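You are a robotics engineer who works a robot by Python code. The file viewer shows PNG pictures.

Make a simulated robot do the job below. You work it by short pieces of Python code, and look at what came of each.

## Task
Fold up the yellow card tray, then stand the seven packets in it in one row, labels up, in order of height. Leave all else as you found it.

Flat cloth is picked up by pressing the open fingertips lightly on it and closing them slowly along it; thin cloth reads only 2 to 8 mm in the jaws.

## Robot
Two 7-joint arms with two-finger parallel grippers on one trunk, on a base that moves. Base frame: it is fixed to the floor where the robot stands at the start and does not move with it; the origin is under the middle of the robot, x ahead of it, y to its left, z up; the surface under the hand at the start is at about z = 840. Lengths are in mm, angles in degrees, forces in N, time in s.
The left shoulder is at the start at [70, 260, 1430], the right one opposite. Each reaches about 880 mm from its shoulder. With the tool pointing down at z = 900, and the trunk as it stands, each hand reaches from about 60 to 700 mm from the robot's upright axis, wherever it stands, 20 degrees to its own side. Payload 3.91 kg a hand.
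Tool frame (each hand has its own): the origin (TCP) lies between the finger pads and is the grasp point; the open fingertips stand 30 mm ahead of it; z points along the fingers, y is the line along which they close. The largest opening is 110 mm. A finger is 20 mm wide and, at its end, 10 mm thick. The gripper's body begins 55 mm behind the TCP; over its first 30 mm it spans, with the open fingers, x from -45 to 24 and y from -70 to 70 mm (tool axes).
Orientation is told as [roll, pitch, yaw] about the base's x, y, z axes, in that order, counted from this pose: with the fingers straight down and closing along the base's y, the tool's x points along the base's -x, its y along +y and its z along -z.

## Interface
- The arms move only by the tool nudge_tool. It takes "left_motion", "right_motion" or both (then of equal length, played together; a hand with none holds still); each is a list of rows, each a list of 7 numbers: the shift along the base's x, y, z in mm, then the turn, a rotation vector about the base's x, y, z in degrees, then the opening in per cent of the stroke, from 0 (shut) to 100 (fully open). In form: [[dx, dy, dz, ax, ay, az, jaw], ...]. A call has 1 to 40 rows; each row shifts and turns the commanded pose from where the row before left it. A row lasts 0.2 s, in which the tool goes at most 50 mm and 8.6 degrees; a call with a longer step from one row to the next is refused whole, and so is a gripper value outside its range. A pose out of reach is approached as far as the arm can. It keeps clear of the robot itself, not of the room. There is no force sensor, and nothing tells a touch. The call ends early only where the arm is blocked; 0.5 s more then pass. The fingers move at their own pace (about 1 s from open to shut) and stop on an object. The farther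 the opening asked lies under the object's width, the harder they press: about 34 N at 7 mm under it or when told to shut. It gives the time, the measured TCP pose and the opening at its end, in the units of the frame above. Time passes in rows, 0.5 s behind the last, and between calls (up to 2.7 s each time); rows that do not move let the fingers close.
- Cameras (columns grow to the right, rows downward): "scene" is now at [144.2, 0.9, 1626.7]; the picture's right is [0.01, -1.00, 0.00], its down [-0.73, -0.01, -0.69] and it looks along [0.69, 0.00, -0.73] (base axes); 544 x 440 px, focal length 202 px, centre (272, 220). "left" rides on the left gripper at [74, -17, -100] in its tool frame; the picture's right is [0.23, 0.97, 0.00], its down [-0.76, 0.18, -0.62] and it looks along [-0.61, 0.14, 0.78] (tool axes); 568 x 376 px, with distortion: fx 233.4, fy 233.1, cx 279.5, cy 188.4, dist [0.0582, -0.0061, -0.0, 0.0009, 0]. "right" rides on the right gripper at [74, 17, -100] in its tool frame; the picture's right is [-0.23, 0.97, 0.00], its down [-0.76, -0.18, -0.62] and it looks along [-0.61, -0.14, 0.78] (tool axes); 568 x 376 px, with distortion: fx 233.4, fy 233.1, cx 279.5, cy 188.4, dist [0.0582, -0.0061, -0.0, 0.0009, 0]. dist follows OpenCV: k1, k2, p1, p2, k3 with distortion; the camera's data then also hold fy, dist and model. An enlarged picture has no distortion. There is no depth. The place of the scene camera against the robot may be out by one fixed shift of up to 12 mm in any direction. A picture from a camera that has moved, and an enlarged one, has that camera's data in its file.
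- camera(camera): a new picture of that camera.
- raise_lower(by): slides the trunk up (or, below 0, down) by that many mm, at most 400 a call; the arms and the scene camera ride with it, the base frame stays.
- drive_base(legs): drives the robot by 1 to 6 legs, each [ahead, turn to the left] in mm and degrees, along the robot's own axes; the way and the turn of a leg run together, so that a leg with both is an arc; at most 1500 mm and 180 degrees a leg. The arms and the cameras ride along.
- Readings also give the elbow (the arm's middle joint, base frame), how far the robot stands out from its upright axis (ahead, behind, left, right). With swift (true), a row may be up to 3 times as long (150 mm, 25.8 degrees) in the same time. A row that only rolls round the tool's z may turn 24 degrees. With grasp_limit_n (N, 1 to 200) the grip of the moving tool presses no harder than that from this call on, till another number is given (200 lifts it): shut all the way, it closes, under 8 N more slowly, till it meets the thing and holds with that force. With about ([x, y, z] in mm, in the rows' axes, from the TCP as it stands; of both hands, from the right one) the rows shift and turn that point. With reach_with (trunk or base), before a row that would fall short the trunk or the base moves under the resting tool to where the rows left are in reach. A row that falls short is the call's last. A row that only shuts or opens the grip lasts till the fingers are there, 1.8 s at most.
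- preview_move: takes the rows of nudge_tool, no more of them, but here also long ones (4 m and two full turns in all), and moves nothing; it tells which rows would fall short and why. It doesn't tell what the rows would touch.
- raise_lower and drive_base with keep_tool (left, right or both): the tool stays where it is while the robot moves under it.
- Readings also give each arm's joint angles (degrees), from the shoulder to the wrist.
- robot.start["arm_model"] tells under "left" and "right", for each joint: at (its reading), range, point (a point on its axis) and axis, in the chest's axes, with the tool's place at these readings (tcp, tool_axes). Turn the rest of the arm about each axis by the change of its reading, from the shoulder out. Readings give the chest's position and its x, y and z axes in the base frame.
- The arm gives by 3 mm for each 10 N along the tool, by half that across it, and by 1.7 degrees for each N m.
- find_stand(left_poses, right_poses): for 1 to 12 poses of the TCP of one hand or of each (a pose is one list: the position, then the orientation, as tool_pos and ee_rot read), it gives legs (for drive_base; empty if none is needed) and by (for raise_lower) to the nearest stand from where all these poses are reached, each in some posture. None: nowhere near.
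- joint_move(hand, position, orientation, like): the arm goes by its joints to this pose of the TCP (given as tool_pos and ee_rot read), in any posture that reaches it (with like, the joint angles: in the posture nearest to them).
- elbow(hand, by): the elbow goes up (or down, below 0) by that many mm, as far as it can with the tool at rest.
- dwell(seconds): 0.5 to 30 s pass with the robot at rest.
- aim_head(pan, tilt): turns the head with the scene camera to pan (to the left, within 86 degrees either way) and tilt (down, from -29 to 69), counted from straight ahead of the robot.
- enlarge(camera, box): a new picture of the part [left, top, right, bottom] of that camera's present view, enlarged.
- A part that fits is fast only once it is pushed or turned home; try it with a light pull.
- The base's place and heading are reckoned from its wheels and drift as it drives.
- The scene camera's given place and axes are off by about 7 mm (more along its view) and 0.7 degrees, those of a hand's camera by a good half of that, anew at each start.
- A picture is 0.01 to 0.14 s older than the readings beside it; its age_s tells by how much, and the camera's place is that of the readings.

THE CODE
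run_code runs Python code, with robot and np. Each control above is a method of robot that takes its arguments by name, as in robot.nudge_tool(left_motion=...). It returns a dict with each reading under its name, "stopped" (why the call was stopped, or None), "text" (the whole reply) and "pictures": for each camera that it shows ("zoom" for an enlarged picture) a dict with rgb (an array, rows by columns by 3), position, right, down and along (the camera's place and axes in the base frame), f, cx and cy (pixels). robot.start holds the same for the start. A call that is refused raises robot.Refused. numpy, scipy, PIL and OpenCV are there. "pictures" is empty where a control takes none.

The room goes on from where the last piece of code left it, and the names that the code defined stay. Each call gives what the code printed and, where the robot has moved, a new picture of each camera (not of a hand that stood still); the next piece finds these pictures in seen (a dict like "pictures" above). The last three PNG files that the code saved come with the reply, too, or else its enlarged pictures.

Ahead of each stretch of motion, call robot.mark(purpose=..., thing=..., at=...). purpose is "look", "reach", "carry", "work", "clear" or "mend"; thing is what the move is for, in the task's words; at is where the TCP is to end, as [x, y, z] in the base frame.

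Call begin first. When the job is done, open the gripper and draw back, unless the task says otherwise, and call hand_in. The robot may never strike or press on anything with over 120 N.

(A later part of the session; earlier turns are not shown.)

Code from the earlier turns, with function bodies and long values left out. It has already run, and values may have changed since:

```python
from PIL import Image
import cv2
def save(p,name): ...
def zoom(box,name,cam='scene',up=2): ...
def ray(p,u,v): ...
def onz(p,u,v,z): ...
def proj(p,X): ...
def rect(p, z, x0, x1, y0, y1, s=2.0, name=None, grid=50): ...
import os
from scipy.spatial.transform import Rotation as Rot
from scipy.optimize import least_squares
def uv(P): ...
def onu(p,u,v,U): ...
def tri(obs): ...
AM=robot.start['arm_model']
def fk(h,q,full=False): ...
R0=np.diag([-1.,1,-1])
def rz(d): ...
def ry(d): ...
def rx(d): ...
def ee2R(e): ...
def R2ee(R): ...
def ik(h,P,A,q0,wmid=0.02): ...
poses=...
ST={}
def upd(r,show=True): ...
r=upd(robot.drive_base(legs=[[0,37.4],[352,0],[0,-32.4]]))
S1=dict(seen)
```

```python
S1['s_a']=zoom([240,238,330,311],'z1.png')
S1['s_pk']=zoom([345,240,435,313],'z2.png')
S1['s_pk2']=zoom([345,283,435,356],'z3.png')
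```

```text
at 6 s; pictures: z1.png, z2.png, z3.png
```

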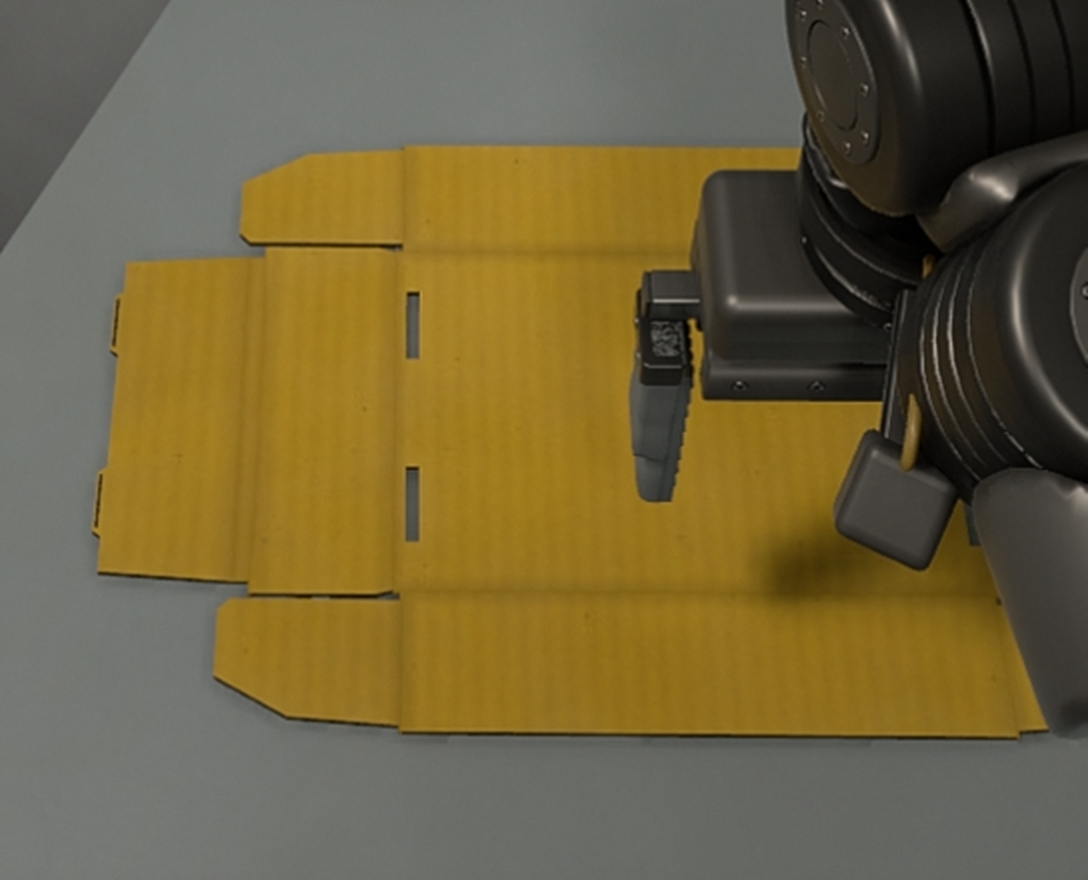

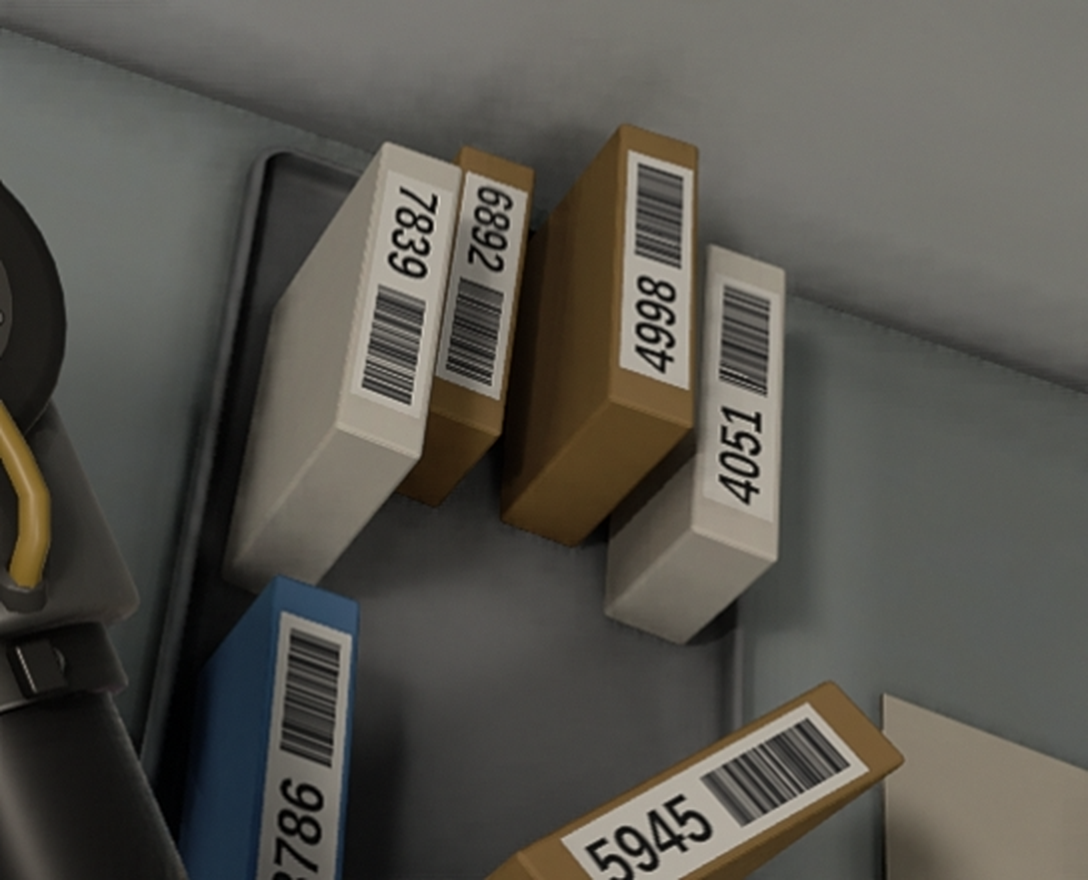

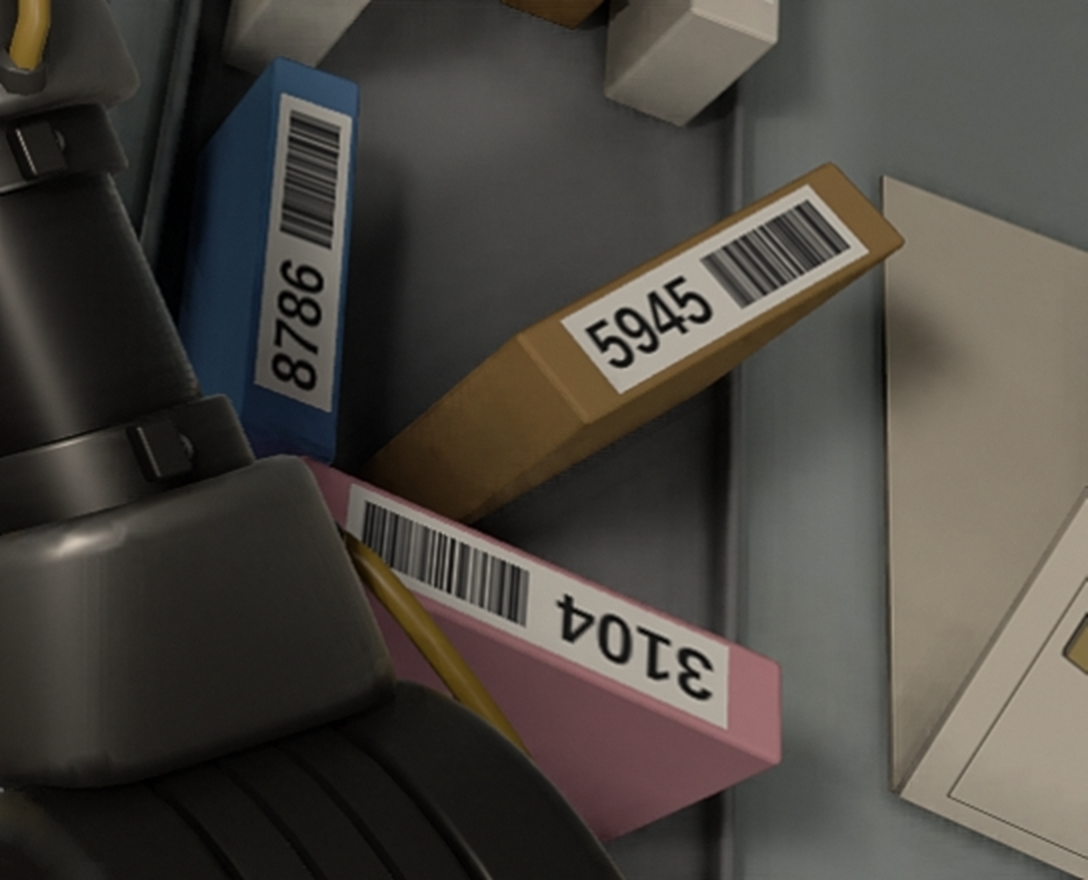

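```python
def O(p,u,v): return (p,u/2,v/2)
sa,ra,rb,la=S1['s_a'],S1['r_a'],S1['r_b'],S1['l_a']
pts={
'slotNL_outer_near':[O(sa,406,542),O(rb,586,368)],
'slotNL_inner_near':[O(sa,419,542),O(rb,566,372)],
'slotNL_inner_far':[O(sa,419,466),O(rb,551,482)],
'wallNL':[O(sa,399,731),O(rb,643,30)],
'wallNR':[O(sa,1019,736),O(ra,498,87)],
'earNL_ch':[O(sa,288,716),O(rb,843,6)],
'earNL_tip':[O(sa,214,676),O(rb,962,56)],
'earNL_tip2':[O(sa,217,612),O(rb,920,186)],
'earNL_root':[O(sa,399,599),O(rb,606,272)],
'outerNL':[O(sa,248,592),O(rb,856,226)],
'tipNL':[O(sa,98,572),O(rb,1113,204)],
'tipFL':[O(sa,126,263),O(rb,914,665)],
'tipFL_l':[O(la,259,551),O(rb,914,665)],
'tipFL_ls':[O(la,259,551),O(sa,126,263)],
}
for k,v in pts.items():
    X,e=tri(v); print(k,X.round(1),e)
print('on z=842.5, right cam')
for k,(p,u,v) in dict(slotNL=O(rb,566,372),slotNLf=O(rb,551,482),slotNR=O(ra,617,338),slotNRf=O(ra,649,425),slotFR=O(ra,692,538),slotFRf=O(ra,715,602),cFR=O(ra,714,646),cNR=O(ra,570,279),cNL=O(rb,606,283),wallNR=O(ra,498,87),wallNL=O(rb,643,30),tipNR=O(ra,232,378),outNR=O(ra,390,317),earNR=O(ra,297,221),tipNL=O(rb,1113,204)).items():
    print(k,onz(p,u,v,842.5).round(1))
print('scene')
for k,(p,u,v) in dict(slotNL=O(sa,419,542),slotNLf=O(sa,419,466),slotFL=O(sa,419,358),slotFLf=O(sa,420,292),cNL=O(sa,399,594),cFL=O(sa,401,250),wNL=O(sa,399,731),wFL=O(sa,402,146),wNR=O(sa,1019,736)).items():
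    print(k,onz(p,u,v,842.5).round(1))
```

```text
slotNL_outer_near [812.  260.3 842.7] [3.4, 3.4]
slotNL_inner_near [812.3 255.8 842.9] [3.3, 3.3]
slotNL_inner_far [839.2 257.8 844.7] [2.9, 2.9]
wallNL [748.7 257.7 837.4] [3.6, 3.6]
wallNR [773.8  50.2 812.6] [1.2, 1.2]
earNL_ch [749.8 294.1 838.7] [3.7, 3.7]
earNL_tip [760.8 320.  839.4] [4.0, 4.0]
earNL_tip2 [783.2 322.  839.4] [4.3, 4.3]
earNL_root [792.5 261.1 839.7] [3.2, 3.2]
outerNL [790.2 312.3 839.5] [3.4, 3.4]
tipNL [792.6 364.2 839.9] [3.8, 3.8]
tipFL [911.7 374.1 842.4] [2.6, 2.6]
tipFL_l [914.4 376.  840.1] [2.0, 2.0]
tipFL_ls [912.4 375.5 838. ] [0.9, 0.9]
on z=842.5, right cam
slotNL [815.9 257.4 842.5]
slotNLf [843.5 259.8 842.5]
slotNR [831.6  71.8 842.5]
slotNRf [859.   73.9 842.5]
slotFR [900.8  77.6 842.5]
slotFRf [928.   79.5 842.5]
cFR [947.9  75.2 842.5]
cNR [814.   64.1 842.5]
cNL [797.1 261.8 842.5]
wallNR [767.9  61.1 842.5]
wallNL [751.2 257.5 842.5]
tipNR [828.7 -36.  842.5]
outNR [817.6  14.3 842.5]
earNR [790.3   1.9 842.5]
tipNL [795.7 363.9 842.5]
scene
slotNL [808.8 255.2 842.5]
slotNLf [837.1 257.7 842.5]
slotFL [879.6 261.6 842.5]
slotFLf [907.1 263.7 842.5]
cNL [789.6 260.2 842.5]
cFL [924.5 272.5 842.5]
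wNL [743.2 255.7 842.5]
wFL [971.6 276.6 842.5]
wNR [761.5  55.7 842.5]
at 6 s; pictures: none, as the robot has not moved
```

```python
from scipy.spatial.transform import Slerp
CMD={}
def meas(h): return np.array(ST[h+'_tool_pos'],float),ee2R(ST[h+'_ee_rot'])
def sync(h,jaw=None):
    P,R=meas(h); CMD[h]=[P,R,CMD[h][2] if (jaw is None and h in CMD) else (100 if jaw is None else jaw)]
sync('left'); sync('right')
def J(mm): return float(np.clip(mm/1.1,0,100))
def slerp(Ra,Rb,s): return Rot.from_rotvec(Rot.from_matrix(Rb@Ra.T).as_rotvec()*s).as_matrix()@Ra
def ang(Ra,Rb): return np.degrees(np.linalg.norm(Rot.from_matrix(Rb@Ra.T).as_rotvec()))
def curve(start,P,R=None,jaw=None,via=(),v=42,w=8.0,ease=True,n=None,rs=(0,1),js=(0,0.01)):
    # Bezier from start=(P,R,jaw) by the control points via to P; gives a list of poses
    P0,Ra,j0=start; R=Ra if R is None else R; jaw=j0 if jaw is None else jaw
    C=[np.array(P0,float)]+[np.array(c,float) for c in via]+[np.array(P,float)]
    def bez(s):
        c=C
        while len(c)>1: c=[c[i]*(1-s)+c[i+1]*s for i in range(len(c)-1)]
        return c[0]
    ss=np.linspace(0,1,400); X=np.array([bez(s) for s in ss])
    fr=np.clip((ss-rs[0])/(rs[1]-rs[0]),0,1)
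    cost=np.r_[0,np.cumsum(np.maximum(np.linalg.norm(np.diff(X,axis=0),axis=1)/v,np.diff(fr)*ang(Ra,R)/w)+1e-9)]
    if n is None: n=max(1,int(np.ceil(cost[-1]+(1.0 if ease and cost[-1]>1.5 else 0))))
    wt=np.ones(n)
    if ease and n>2: wt[0]=wt[-1]=0.5
    tt=np.cumsum(wt)/wt.sum()*cost[-1]
    out=[]
    for t in tt:
        s=np.interp(t,cost,ss)
        out.append([bez(s),slerp(Ra,R,np.clip((s-rs[0])/(rs[1]-rs[0]),0,1)),j0+(jaw-j0)*np.clip((s-js[0])/(js[1]-js[0]),0,1)])
    return out
def rows_of(h,poses):
    rows=[];P,R,_=CMD[h]
    for p,r,j in poses:
        rows.append([float(x) for x in np.r_[p-P,np.degrees(Rot.from_matrix(r@R.T).as_rotvec()),j]]); P,R=p,r
    return rows
def pad(left,right):
    d={h:list(x) for h,x in(('left',left),('right',right)) if x}
    n=max(len(x) for x in d.values())
    for h in d: d[h]+= [d[h][-1]]*(n-len(d[h]))
    return d,n
def preview(left=None,right=None):
    d,n=pad(left,right)
    r=robot.preview_move(**{h+'_motion':rows_of(h,d[h][:40]) for h in d}); print(n,'rows:',r['text']); return r
def go(left=None,right=None,**kw):
    d,n=pad(left,right)
    for i in range(0,n,40):
        r=robot.nudge_tool(**{h+'_motion':rows_of(h,d[h][i:i+40]) for h in d},**kw)
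        for h in d: CMD[h]=list(d[h][i:i+40][-1])
        upd(r,False)
        if r['stopped']: print('STOPPED',r['text']); break
    upd(r)
    for h in CMD:
        P,R=meas(h); print('  err',h,(P-CMD[h][0]).round(1),np.degrees(Rot.from_matrix(R@CMD[h][1].T).as_rotvec()).round(1))
    return r
# blank frame: b = ahead (x'), a = left (y')
BL=dict(c=np.array([871.9,168.6]),th=4.7)
def B(a,b,z): 
    return np.r_[BL['c']+rz(BL['th'])[:2,:2]@np.array([b,a]),z]
def toB(P):
    q=rz(-BL['th'])[:2,:2]@(np.asarray(P)[:2]-BL['c']); return np.array([q[1],q[0],P[2]])
def chest():
    return np.array(ST['chest position']),np.array(ST['chest axes']).T
def ikw(h,P,R,q0=None,dz=0):
    c,A=chest(); c=c+[0,0,dz]
    return ik(h,A.T@(np.array(P)-c),A.T@R,np.array(ST[h+'_joint angles'] if q0 is None else q0,float))
def fkw(h,q):
    c,A=chest(); P,R,pts=fk(h,q,True); return A@P+c,A@R,pts@A.T+c
Pw=np.array([800,50,1080.]); Rw=rz(94.7)@R0
q1,e,m=ikw('right',Pw,Rw,[70,20,-100,70,-58,-5,55]); print(q1.round(),e,m)
q0=np.array(ST['right_joint angles'])
for s in np.linspace(0,1,9):
    P,R,pts=fkw('right',q0+(q1-q0)*s); print(P.round(),R2ee(R).round(),'elbow',pts[3].round())
```

```text
[  96.   26. -119.  103.  -63.   -0.   76.] 0.006542486081601839 20.750053325465146
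[800. 125. 972.] [0. 0. 5.] elbow [ 518.   20. 1083.]
[ 884.  183. 1055.] [ -7. -24.  19.] elbow [ 575.    5. 1110.]
[ 919.  253. 1134.] [-18. -42.  41.] elbow [ 625.  -11. 1145.]
[ 911.  317. 1181.] [-34. -49.  70.] elbow [ 667.  -29. 1188.]
[ 880.  352. 1184.] [-44. -45.  94.] elbow [ 701.  -49. 1236.]
[ 847.  342. 1152.] [-40. -37. 106.] elbow [ 725.  -71. 1289.]
[ 827.  281. 1108.] [-28. -26. 108.] elbow [ 740.  -95. 1344.]
[ 815.  177. 1079.] [-13. -14. 104.] elbow [ 744. -121. 1399.]
[ 800.   50. 1080.] [-0. -0. 95.] elbow [ 737. -150. 1452.]
at 6 s; pictures: none, as the robot has not moved
```

```python
for Pw in ([850,50,960],[820,40,1000],[860,60,1000],[800,60,980]):
  for lean in (0,20):
    Rw=rz(4.7)@rx(lean)@rz(90)@R0
    q1,e,m=ikw('right',Pw,Rw,[70,20,-100,70,-58,-5,55])
    X=np.array([fkw('right',q0+(q1-q0)*s)[0] for s in np.linspace(0,1,21)])
    L=np.linspace(X[0],X[-1],21)
    print(Pw,lean,q1.round(),round(e,1),round(m),'dev',np.linalg.norm(X-L,axis=1).max().round(),'len',np.linalg.norm(np.diff(X,axis=0),axis=1).sum().round(),X.min(0).round(),X.max(0).round())
# self-motion at the present pose / candidates
def swivel_scan(h,P,R,dz=0):
    c,A=chest(); c=c+[0,0,dz]; Pc=A.T@(np.array(P)-c); Ac=A.T@R
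    lo,hi=np.array(AM[h]['range']).T; out=[]
    q=np.array(ST[h+'_joint angles'],float)
    for q3 in range(0,-121,-10):
        def f(x):
            qq=np.insert(x,2,q3); p,a=fk(h,qq); return np.r_[p-Pc,Rot.from_matrix(a@Ac.T).as_rotvec()*300]
        r=least_squares(f,np.delete(q,2)); q=np.insert(r.x,2,q3)
        print(q.round().astype(int).tolist(),round(np.linalg.norm(r.fun),1),round(np.minimum(q-lo,hi-q).min()))
swivel_scan('right',[860,60,950],rz(4.7)@rx(0)@rz(90)@R0)
```

```text
[850, 50, 960] 0 [  77.   22. -111.   75.  -62.   -5.   55.] 0.0 22 dev 251.0 len 564.0 [800.  50. 957.] [ 910.  310. 1066.]
[850, 50, 960] 20 [ 69.  33. -97.  76. -54.   2.  41.] 0.0 30 dev 209.0 len 459.0 [800.  50. 960.] [ 936.  248. 1052.]
[820, 40, 1000] 0 [  84.   26. -115.   90.  -63.   -6.   64.] 0.0 21 dev 278.0 len 627.0 [800.  40. 972.] [ 914.  319. 1113.]
[820, 40, 1000] 20 [ 73.  39. -99.  90. -55.   0.  49.] 0.0 29 dev 229.0 len 501.0 [800.  40. 972.] [ 939.  244. 1094.]
[860, 60, 1000] 0 [  83.   20. -114.   78.  -63.   -1.   59.] 0.0 21 dev 269.0 len 607.0 [800.  60. 972.] [ 915.  333. 1094.]
[860, 60, 1000] 20 [  75.   32. -100.   79.  -55.    5.   46.] 0.0 29 dev 223.0 len 491.0 [800.  60. 972.] [ 942.  266. 1081.]
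[800, 60, 980] 0 [  81.   24. -114.   91.  -62.   -9.   67.] 0.0 22 dev 276.0 len 626.0 [800.  60. 972.] [ 906.  328. 1106.]
[800, 60, 980] 20 [ 70.  37. -98.  92. -54.  -4.  50.] 0.0 30 dev 223.0 len 491.0 [800.  60. 972.] [ 929.  248. 1085.]
[25, -4, 0, 78, -16, -103, -72] 0.0 12
[25, -2, -10, 78, 12, -103, -91] 0.0 12
[28, 0, -20, 75, 41, -104, -111] 0.0 11
[33, 1, -30, 66, 74, -107, -137] 0.0 8
[43, -1, -40, 44, 110, -117, -170] 1.1 -26
[47, -1, -50, 33, 119, -129, -176] 0.9 -35
[49, -1, -60, 27, 122, -140, -175] 0.3 -38
[51, -1, -70, 23, 123, -150, -172] 0.2 -39
[52, 0, -80, 20, 124, -160, -169] 0.6 -45
[53, 0, -90, 17, 126, -170, -166] 1.5 -55
[54, 0, -100, 14, 127, -180, -162] 2.9 -65
[55, 0, -110, 12, 129, -189, -158] 4.8 -74
[56, 0, -120, 10, 131, -198, -153] 7.4 -83
at 6 s; pictures: none, as the robot has not moved
```

```python
Pw=np.array([850,55,1020.]); Rw=rz(4.7)@rx(20)@rz(90)@R0
q1,e,m=ikw('right',Pw,Rw,[70,20,-100,70,-58,-5,55]); print(q1.round(),e,m,R2ee(Rw))
robot.mark(purpose='reach',thing='yellow card tray',at=Pw.tolist())
try:
    r=upd(robot.joint_move(hand='right',position=Pw.tolist(),orientation=R2ee(Rw).tolist(),like=q1.tolist()))
    if not r['stopped']:
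        r=upd(robot.raise_lower(by=-70))
    sync('left');sync('right')
except robot.Refused as ex: print('refused',ex)
```

```text
[  78.   35. -101.   84.  -56.    5.   49.] 0.0042134864134977905 28.34191659328657 [ 6.36110936e-15 -2.00000000e+01  9.47000000e+01]
t 9.2 stopped None
  left [ 730.4  659.4 1031.5] [0.  0.1 5.3] 109.8 [78, 52, -99, 95, -72, -9, 131]
  right [ 850.3   55.1 1019.2] [  0.  -20.   94.7] 109.8 [77, 35, -101, 84, -56, 4, 49]
  chest [281.1, 213.4, 1432.6] [280.1, 213.5, 5.3]
t 10.7 stopped None
  left [729.  660.5 962.7] [0.  0.1 5.3] 109.8 [78, 53, -99, 95, -72, -9, 131]
  right [849.8  55.2 951.4] [ -0.1 -20.   94.7] 109.8 [78, 35, -102, 85, -55, 5, 50]
  chest [280.2, 214.8, 1360.5] [280.1, 213.5, 5.3]
at 11 s; pictures: scene, right, left
```

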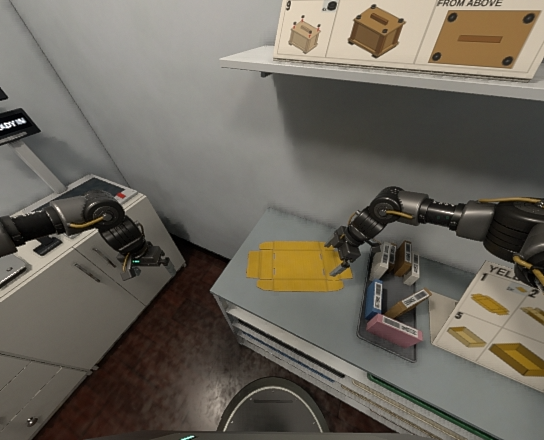

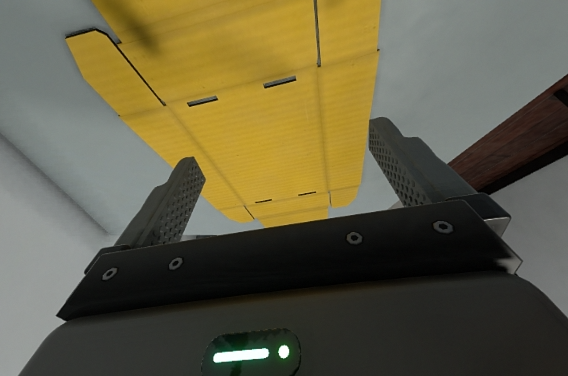

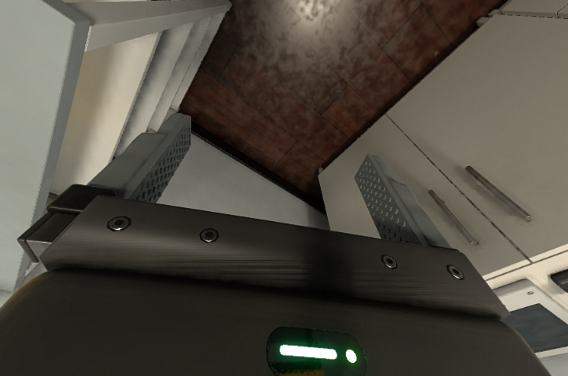

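```python
S2=dict(seen)
S2['r_a']=zoom([50,0,250,150],'z1.png','right')
S2['r_b']=zoom([200,130,380,240],'z2.png','right')
S2['s_a']=zoom([243,222,356,313],'z3.png')
S2['s_pk']=zoom([352,228,442,301],'z4.png')
S2['s_pk2']=zoom([352,280,442,353],'z5.png')
for n in('z1.png','z2.png','z3.png'): os.utime(n)
```

```text
at 11 s; pictures: z2.png, z3.png, z5.png
```

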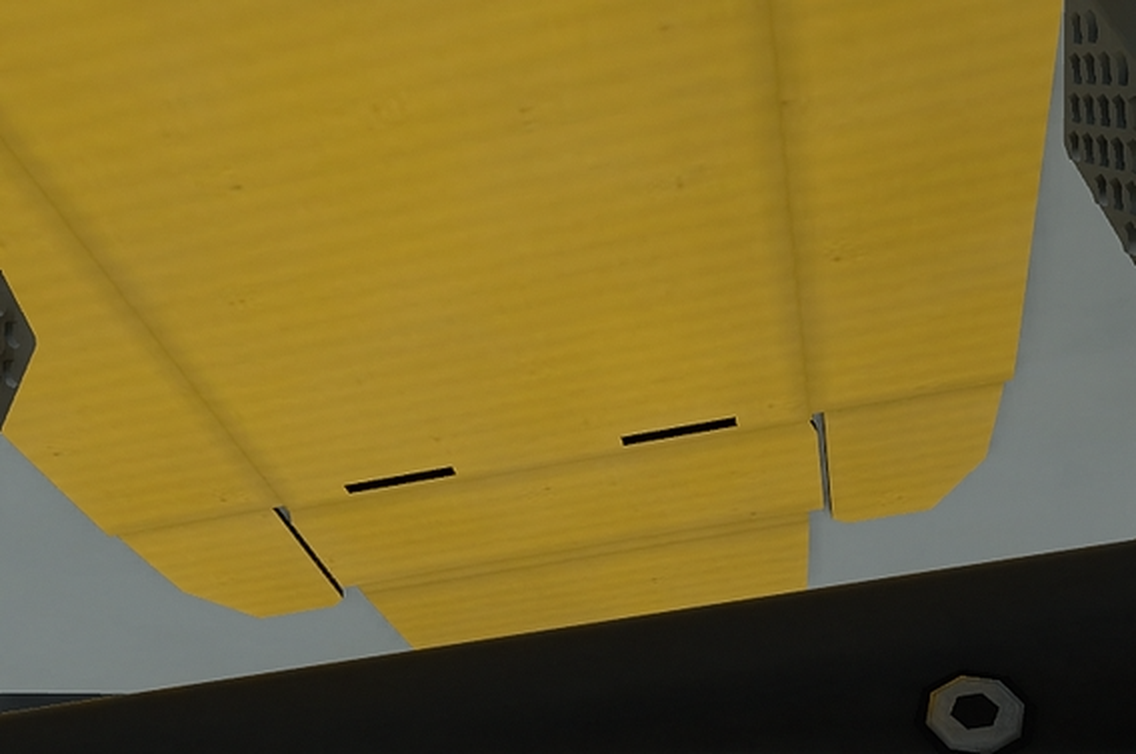

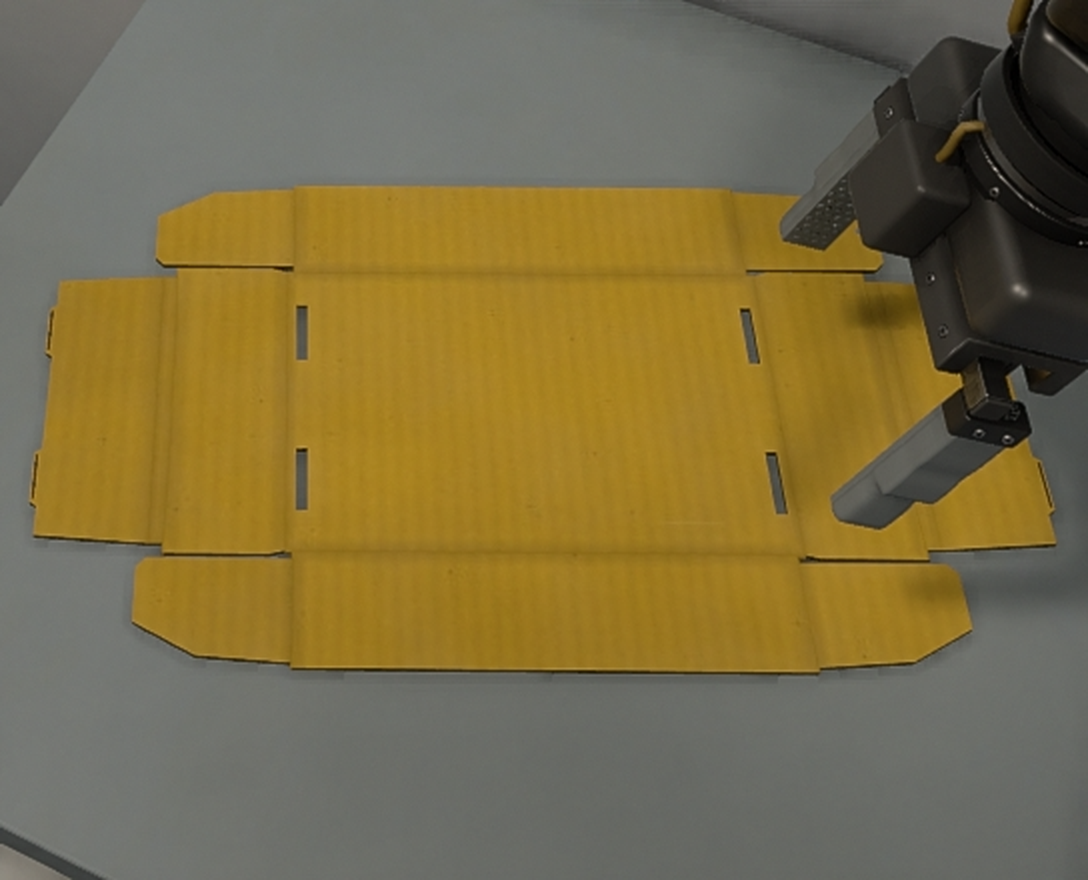

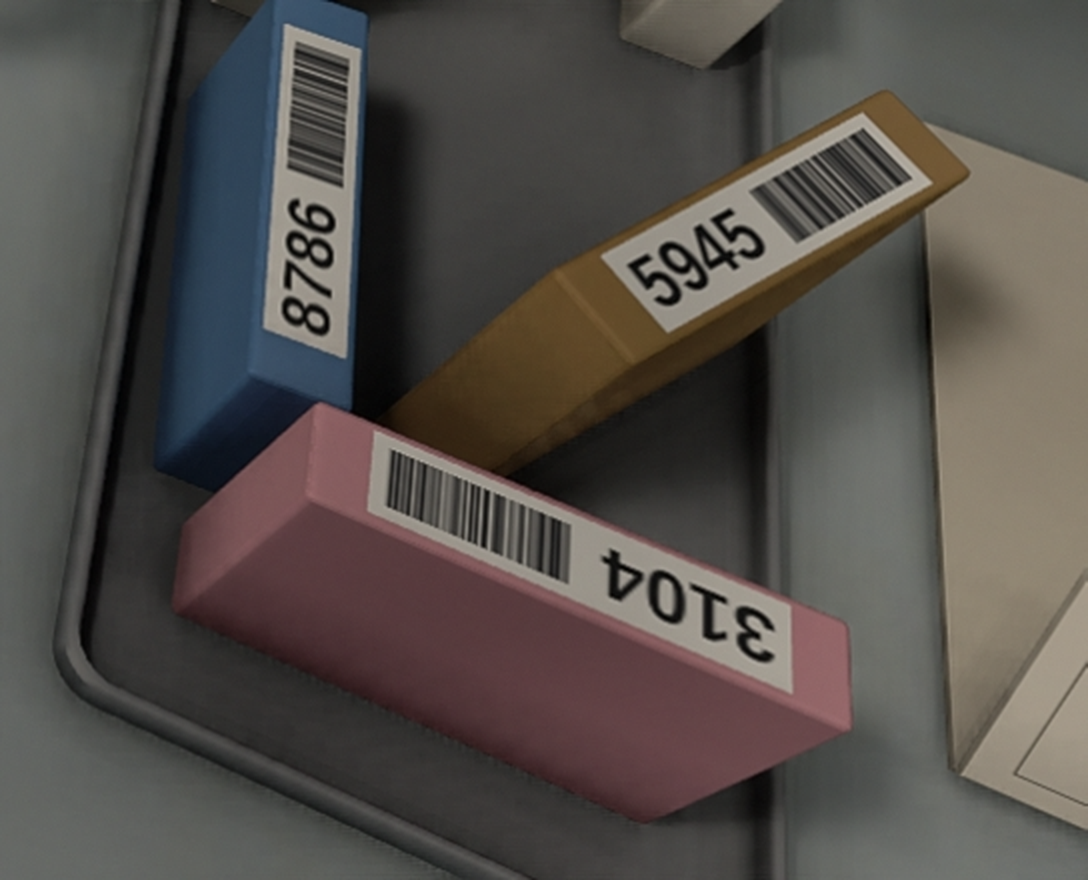

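```python
rb2=S2['r_b']
print(tri([O(rb2,735,417),O(rb,566,372)]),tri([O(rb2,622,437),O(rb,551,482)]),tri([O(rb2,1015,379),O(rb,643,30)]))
RL=rz(4.7)@rx(-25)@rz(-90)@R0
print(RL.round(2))
Pabove=B(49,0,842+31.4+14)
pl=curve(CMD['left'],Pabove,RL,J(40),via=[B(200,-20,985),B(49,0,950)],rs=(0,0.8))
preview(left=pl)
print(ikw('left',B(49,0,870),RL))
```

```text
(array([815.63755677, 257.03388643, 843.1038294 ]), [0.1, 0.1]) (array([842.73320718, 259.13822366, 843.39213485]), [0.3, 0.3]) (array([750.84942238, 256.91118121, 843.15629674]), [0.3, 0.3])
[[-0.07  1.    0.03]
 [ 0.9   0.08 -0.42]
 [-0.42 -0.   -0.91]]
15 rows: every row is in reach
(array([ 66.54666323,  -6.5027538 , -99.06757014,  36.55470986,
       -50.69803569,   9.61268894,  42.64808312]), np.float64(0.030265004737652822), np.float64(16.497246200221408))
at 11 s; pictures: scene
```

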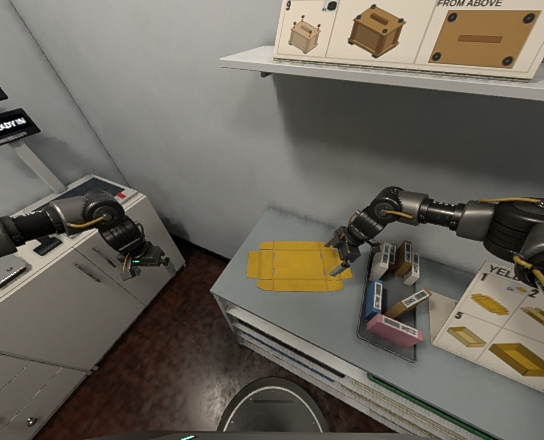

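```python
Pp=B(49,0,843+31.4-2.5)
robot.mark(purpose='reach',thing='yellow card tray',at=Pp.tolist())
pl=curve(CMD['left'],B(49,0,843+31.4+8),RL,J(40),via=[B(200,-20,985),B(49,0,950)],rs=(0,0.8))
pl+=curve(pl[-1],Pp,n=3,ease=False)
r=go(left=pl)
```

```text
t 14.6 stopped None
  left [869.8 216.4 875.1] [  0.1 -24.9 -85.4] 39.9 [70, -6, -111, 41, -43, 16, 53]
  right [850.1  55.8 951.5] [ -0.1 -20.   94.7] 109.8 [78, 35, -102, 85, -55, 5, 50]
  chest [279.5, 213.8, 1359.5] [280.1, 213.5, 5.3]
  err left [ 1.9 -1.   3.2] [ 0.1 -0.1 -0.1]
  err right [0.3 0.6 0.1] [0. 0. 0.]
at 15 s; pictures: scene, left
```

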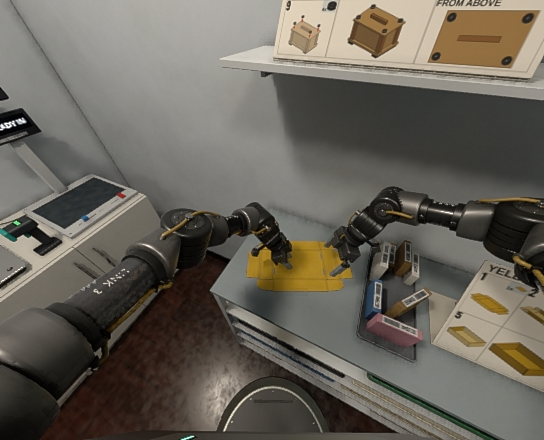

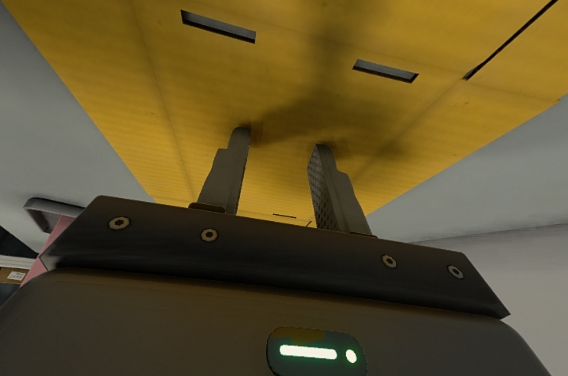

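```python
S3=dict(seen)
S3['r']=zoom([215,120,345,230],'z1.png','right')
S3['l']=zoom([200,100,370,200],'z2.png','left')
r=robot.camera(camera='left'); print(r['text'])
```

```text
taken
at 15 s; pictures: z1.png, z2.png
```

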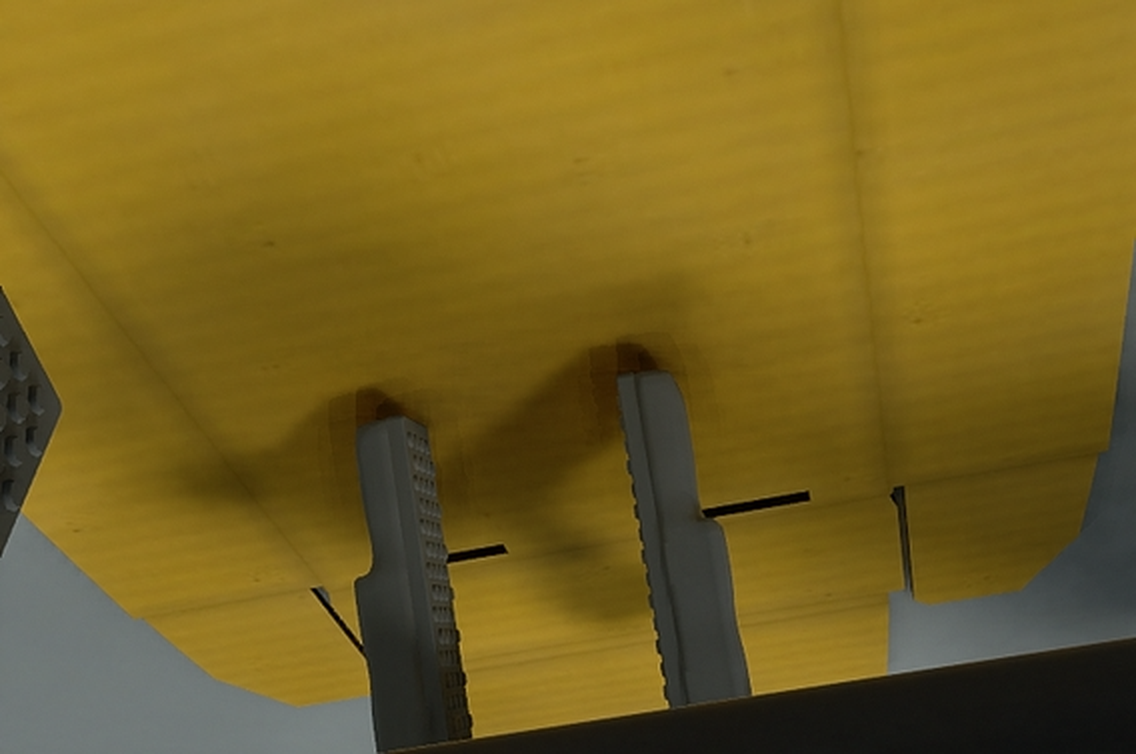

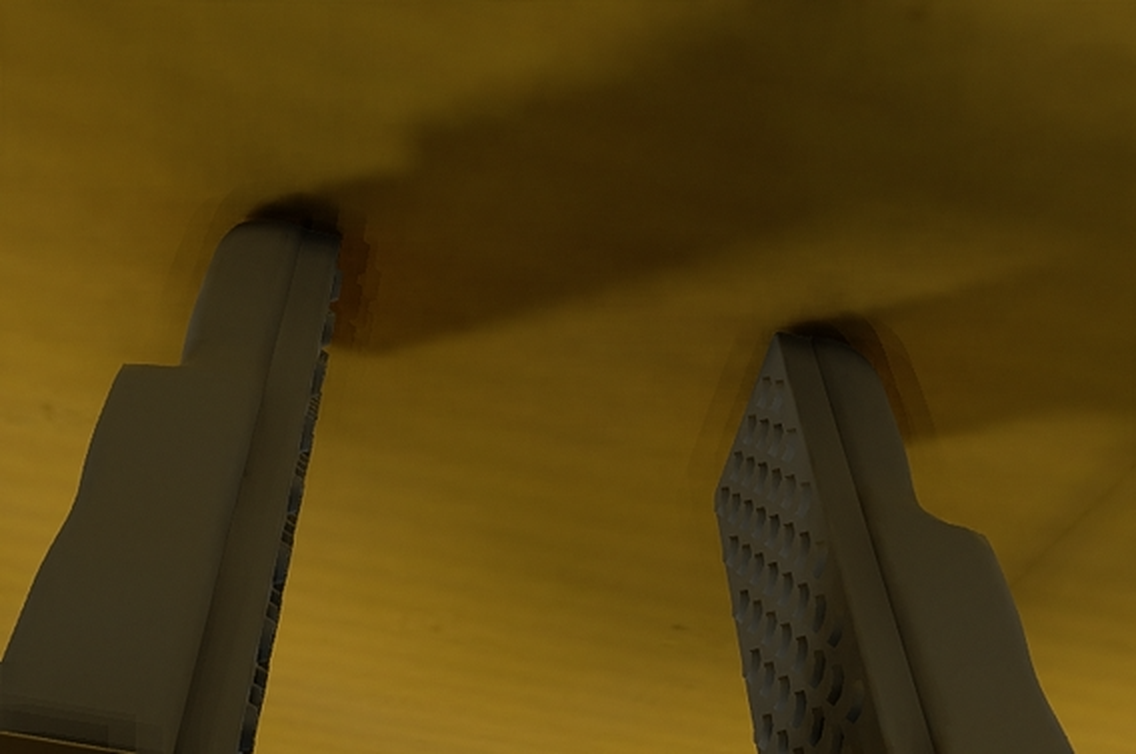

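```python
Pd=CMD['left'][0]+[-85,92,-0.5]
robot.mark(purpose='carry',thing='yellow card tray',at=Pd.tolist())
r=go(left=curve(CMD['left'],Pd,v=18))
S4=dict(seen)
S4['s']=zoom([220,238,333,329],'z1.png')
```

```text
t 16.6 stopped None
  left [787.7 305.5 874.6] [  0.1 -25.8 -85.3] 39.6 [70, 17, -108, 80, -40, -2, 58]
  right [850.6  55.4 951.1] [ -0.2 -20.1  94.5] 109.8 [78, 35, -102, 85, -55, 5, 50]
  chest [279.0, 212.5, 1361.1] [280.1, 213.5, 5.3]
  err left [ 4.8 -3.9  3.2] [-0.8 -0.2  0. ]
  err right [ 0.8  0.2 -0.3] [ 0.1 -0.1 -0.2]
at 17 s; pictures: scene, left, z1.png
```

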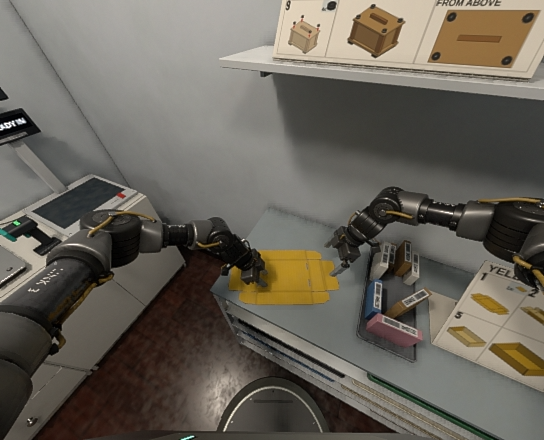

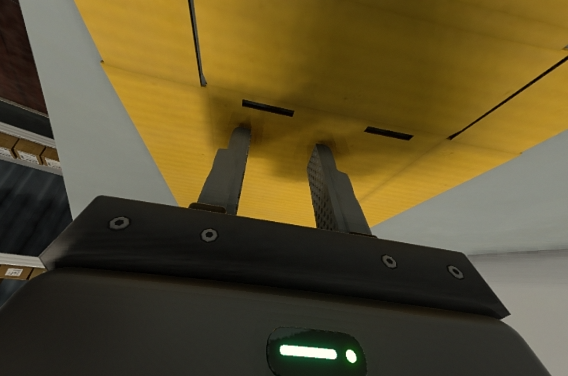

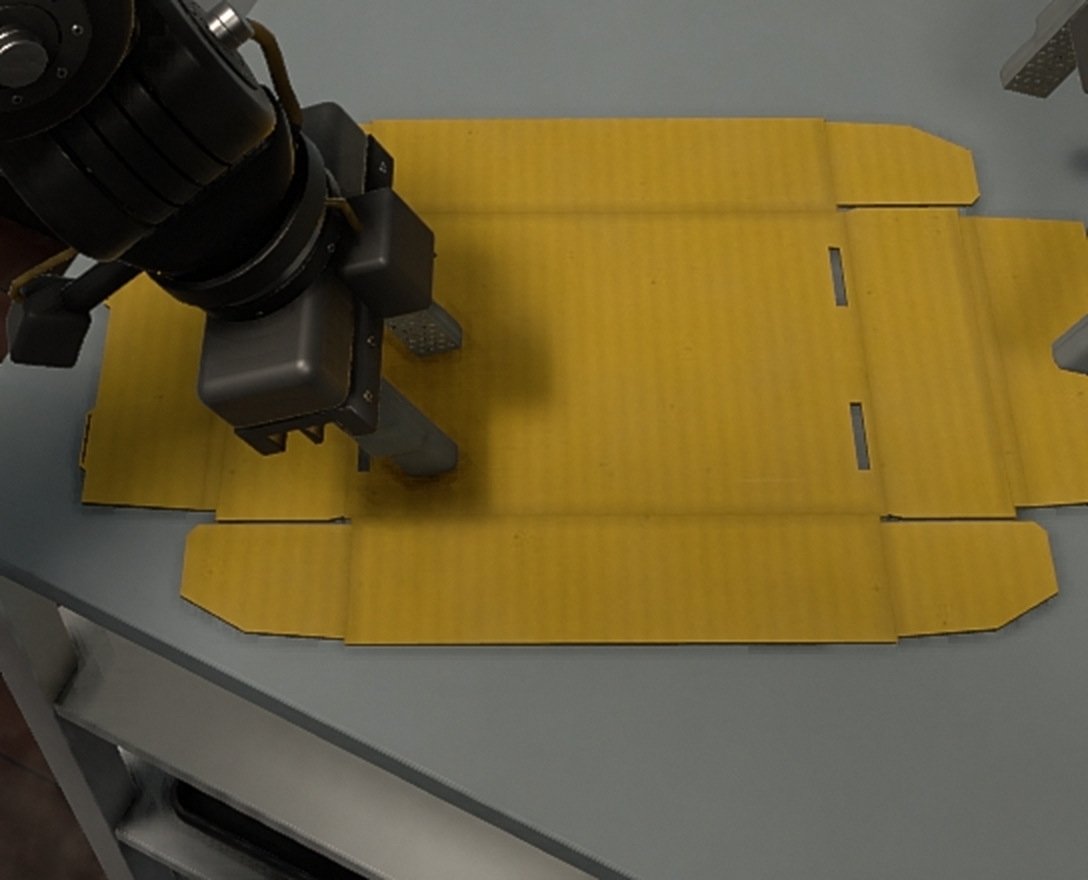

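```python
ZC=843.3
def rectB(p,z,a0,a1,b0,b1,s=4.0,name=None,grid=10,bl=None):
    bl=bl or BL
    W=int((a1-a0)*s);H=int((b1-b0)*s)
    uu,vv=np.meshgrid(np.arange(W),np.arange(H))
    a=a1-uu/s;b=b1-vv/s; c,sn=np.cos(np.radians(bl['th'])),np.sin(np.radians(bl['th']))
    X=np.stack([bl['c'][0]+c*b-sn*a,bl['c'][1]+sn*b+c*a,np.full(a.shape,z,float)],-1)
    uv_=proj(p,X).astype(np.float32)
    front=((X-p['position'])@p['along'])>10
    im=cv2.remap(np.asarray(p['rgb']).astype(np.uint8),uv_[...,0]-0.5,uv_[...,1]-0.5,cv2.INTER_CUBIC); im[~front]=0
    out=im.copy()
    if grid:
        for bb in range(int(np.ceil(b0/grid))*grid,int(b1),grid):
            v=int(round((b1-bb)*s)); cv2.putText(out,str(bb),(2,v+4),0,0.35,(255,0,0))
            for aa in range(int(np.ceil(a0/grid))*grid,int(a1),grid):
                u=int(round((a1-aa)*s)); cv2.drawMarker(out,(u,v),(0,0,255),cv2.MARKER_CROSS,3,1)
        for aa in range(int(np.ceil(a0/grid))*grid,int(a1),grid):
            u=int(round((a1-aa)*s)); cv2.putText(out,str(aa),(u-12,12),0,0.35,(255,0,0))
    if name: Image.fromarray(out).save(name)
    return im
BL0=dict(c=np.array([871.4,168.3]),th=4.7)
rectB(S1['r_b'],ZC,60,215,-125,70,s=5.5,name='r1.png',bl=BL0)
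rectB(S1['r_a'],ZC,-215,-60,-125,80,s=5.5,name='r2.png',bl=BL0)
rectB(S4['left'],ZC,0,200,-130,130,s=4,name='r3.png',bl=dict(c=np.array([808,236]),th=4.7));
```

```text
at 17 s; pictures: r1.png, r2.png, r3.png
```

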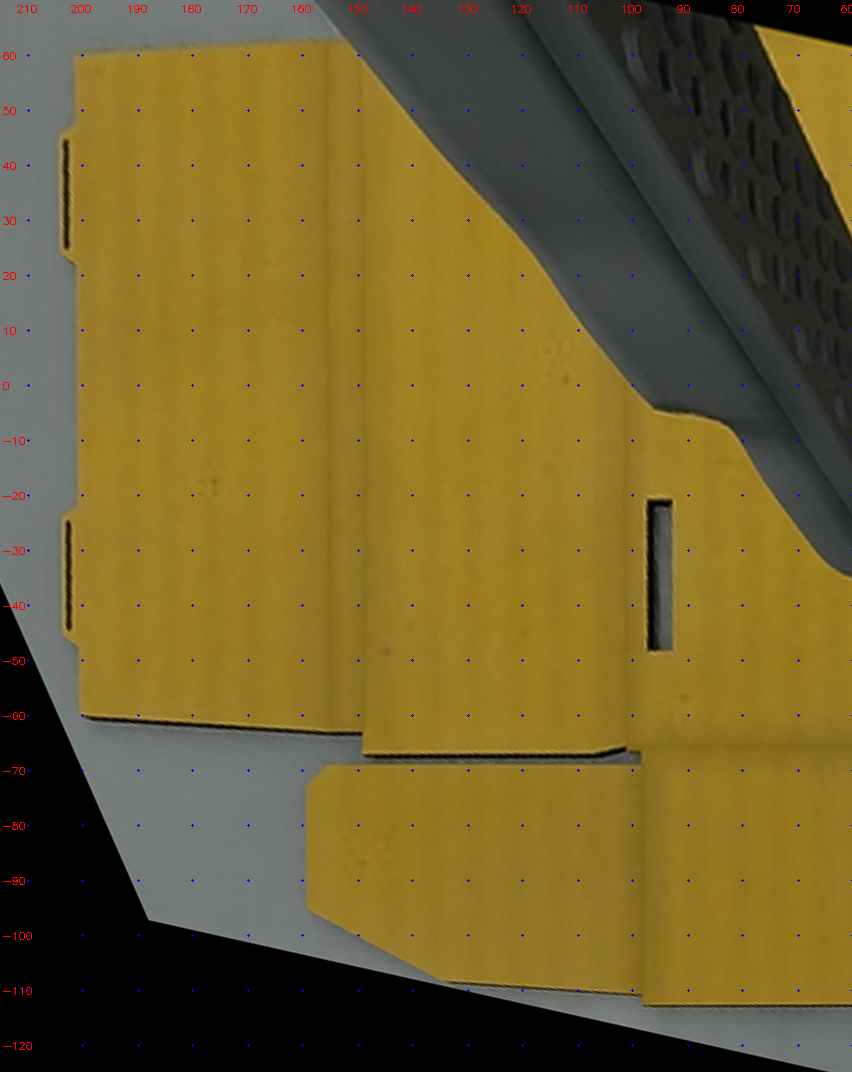

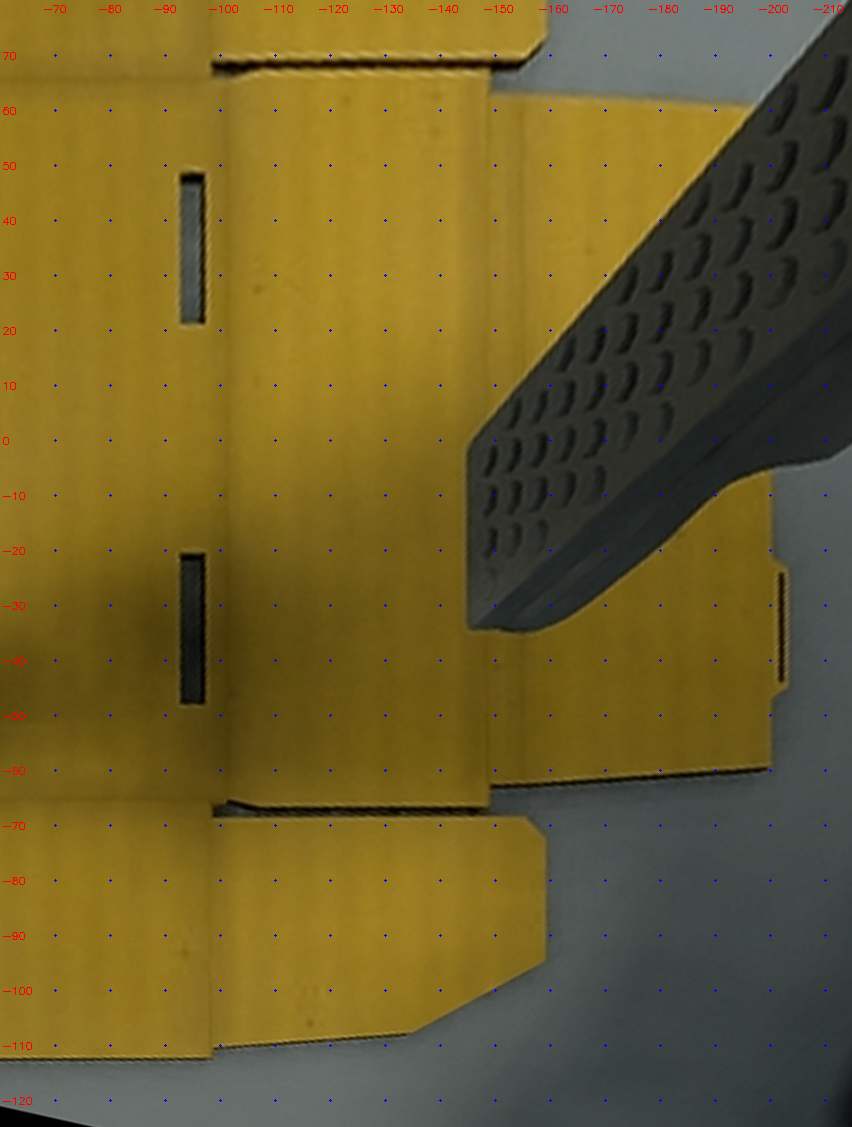

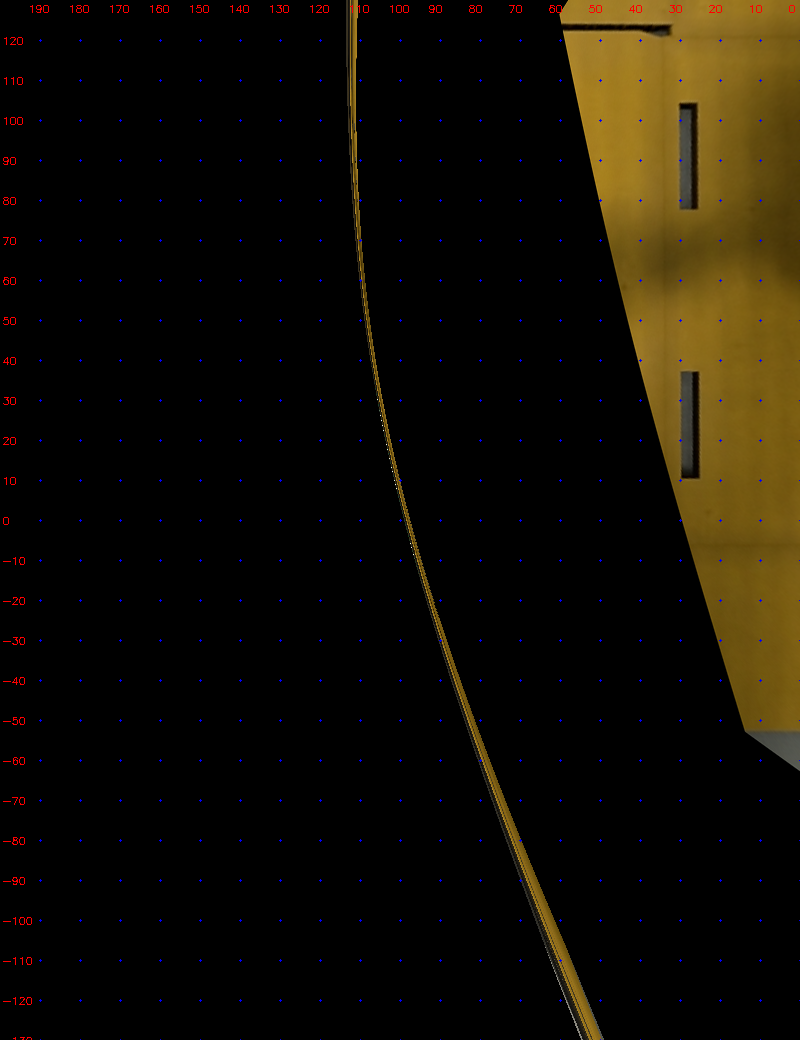

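```python
def cam(c): return robot.camera(camera=c)['pictures'][c]
def zoom_at(c,X,rad=40,name=None,up=2,base=None):
    p=base or cam(c); X=np.atleast_2d(np.array(X,float)); H,W=p['rgb'].shape[:2]
    pts=np.concatenate([X+d for d in np.r_[np.eye(3),-np.eye(3)]*rad]); q=proj(p,pts)
    l,t=np.maximum(q.min(0),0); r_,b=np.minimum(q.max(0),[W,H])
    box=[int(l),int(t),int(np.ceil(r_)),int(np.ceil(b))]
    if name: return zoom(box,name,c,up)
    return robot.enlarge(camera=c,box=box)['pictures']['zoom']
def yellow(im):
    hsv=cv2.cvtColor(im,cv2.COLOR_RGB2HSV)
    return (hsv[...,1]>150)&(hsv[...,0]>12)&(hsv[...,0]<32)&(hsv[...,2]>45)
def find_slots(p,which,bl=None,win=16,s=6):
    bl=bl or BL; out=[]
    for sa_,sb_ in which:
        a,b=95*sa_,34.7*sb_
        im=rectB(p,ZC,a-win,a+win,b-14-win,b+14+win,s=s,bl=bl)
        m=(~yellow(im)).astype(np.uint8)
        n,lab,st,ce=cv2.connectedComponentsWithStats(m)
        best=None
        for i in range(1,n):
            w,h,ar=st[i,2]/s,st[i,3]/s,st[i,4]/s/s
            if 23<h<31 and 2.5<w<10 and ar>60: best=(a+win-(ce[i,0])/s,b+14+win-(ce[i,1])/s,w,h)
        if best:
            W_=bl['c']+rz(bl['th'])[:2,:2]@np.array([best[1],best[0]]); out.append(((b,a),W_)); print('   slot',sa_,sb_,np.round(best,1))
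    return out
def fit_pose(obs):
    A=np.array([o[0] for o in obs]);Bw=np.array([o[1] for o in obs])
    a=A-A.mean(0);b=Bw-Bw.mean(0); th=np.degrees(np.arctan2((a[:,0]*b[:,1]-a[:,1]*b[:,0]).sum(),(a*b).sum()))
    c=Bw.mean(0)-rz(th)[:2,:2]@A.mean(0); print('  pose',c.round(1),round(th,2),'scale',round(np.sqrt((b*b).sum()/(a*a).sum()),3)); return dict(c=c,th=th)
BL=dict(c=np.array([808,236.]),th=4.7)
pl_=zoom_at('left',[B(95,-35,ZC),B(95,35,ZC)],30); o=find_slots(pl_,[(1,1),(1,-1)]); fit_pose(o)
pr_=zoom_at('right',[B(-95,-35,ZC),B(-95,35,ZC)],30); o2=find_slots(pr_,[(-1,1),(-1,-1)]); fit_pose(o2)
o3=find_slots(S4['s'],[(-1,1),(-1,-1)]); fit_pose(o3)
fit_pose(o+o2)
print('scene offset before drag'); fit_pose(find_slots(S2['s_a'],[(1,1),(1,-1),(-1,1),(-1,-1)],bl=BL0))
print('left cam before drag'); fit_pose(find_slots(S4['left'],[(1,1),(1,-1)],bl=BL0))
```

```text
slot 1 1 [90.1 39.9  5.2 27. ]
   slot 1 -1 [ 88.8 -27.5   5.3  27. ]
  pose [816.5 231.2] 5.84 scale 0.972
   slot -1 1 [-107.9   45.5    5.3   27.5]
   slot -1 -1 [-108.6  -23.1    4.8   27.7]
  pose [819.2 223.6] 5.33 scale 0.988
   slot -1 1 [-108.8   39.     4.5   27. ]
   slot -1 -1 [-109.5  -31.3    3.3   28. ]
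  pose [812.1 222.2] 5.26 scale 1.013
  pose [817.4 227.3] 6.08 scale 1.034
scene offset before drag
   slot 1 1 [94.8 27.3  6.5 27.2]
   slot 1 -1 [ 94.3 -42.6   6.5  28.2]
   slot -1 1 [-98.3  29.3   6.2  28. ]
   slot -1 -1 [-98.7 -41.4   6.   28.3]
  pose [864.8 165.8] 5.16 scale 1.016
left cam before drag
   slot 1 1 [100.9  33.3   4.8  26.8]
   slot 1 -1 [100.4 -33.6   4.8  27. ]
  pose [871.4 174. ] 5.11 scale 0.964
at 17 s; pictures: 041_zoom.png, 043_zoom.png
```

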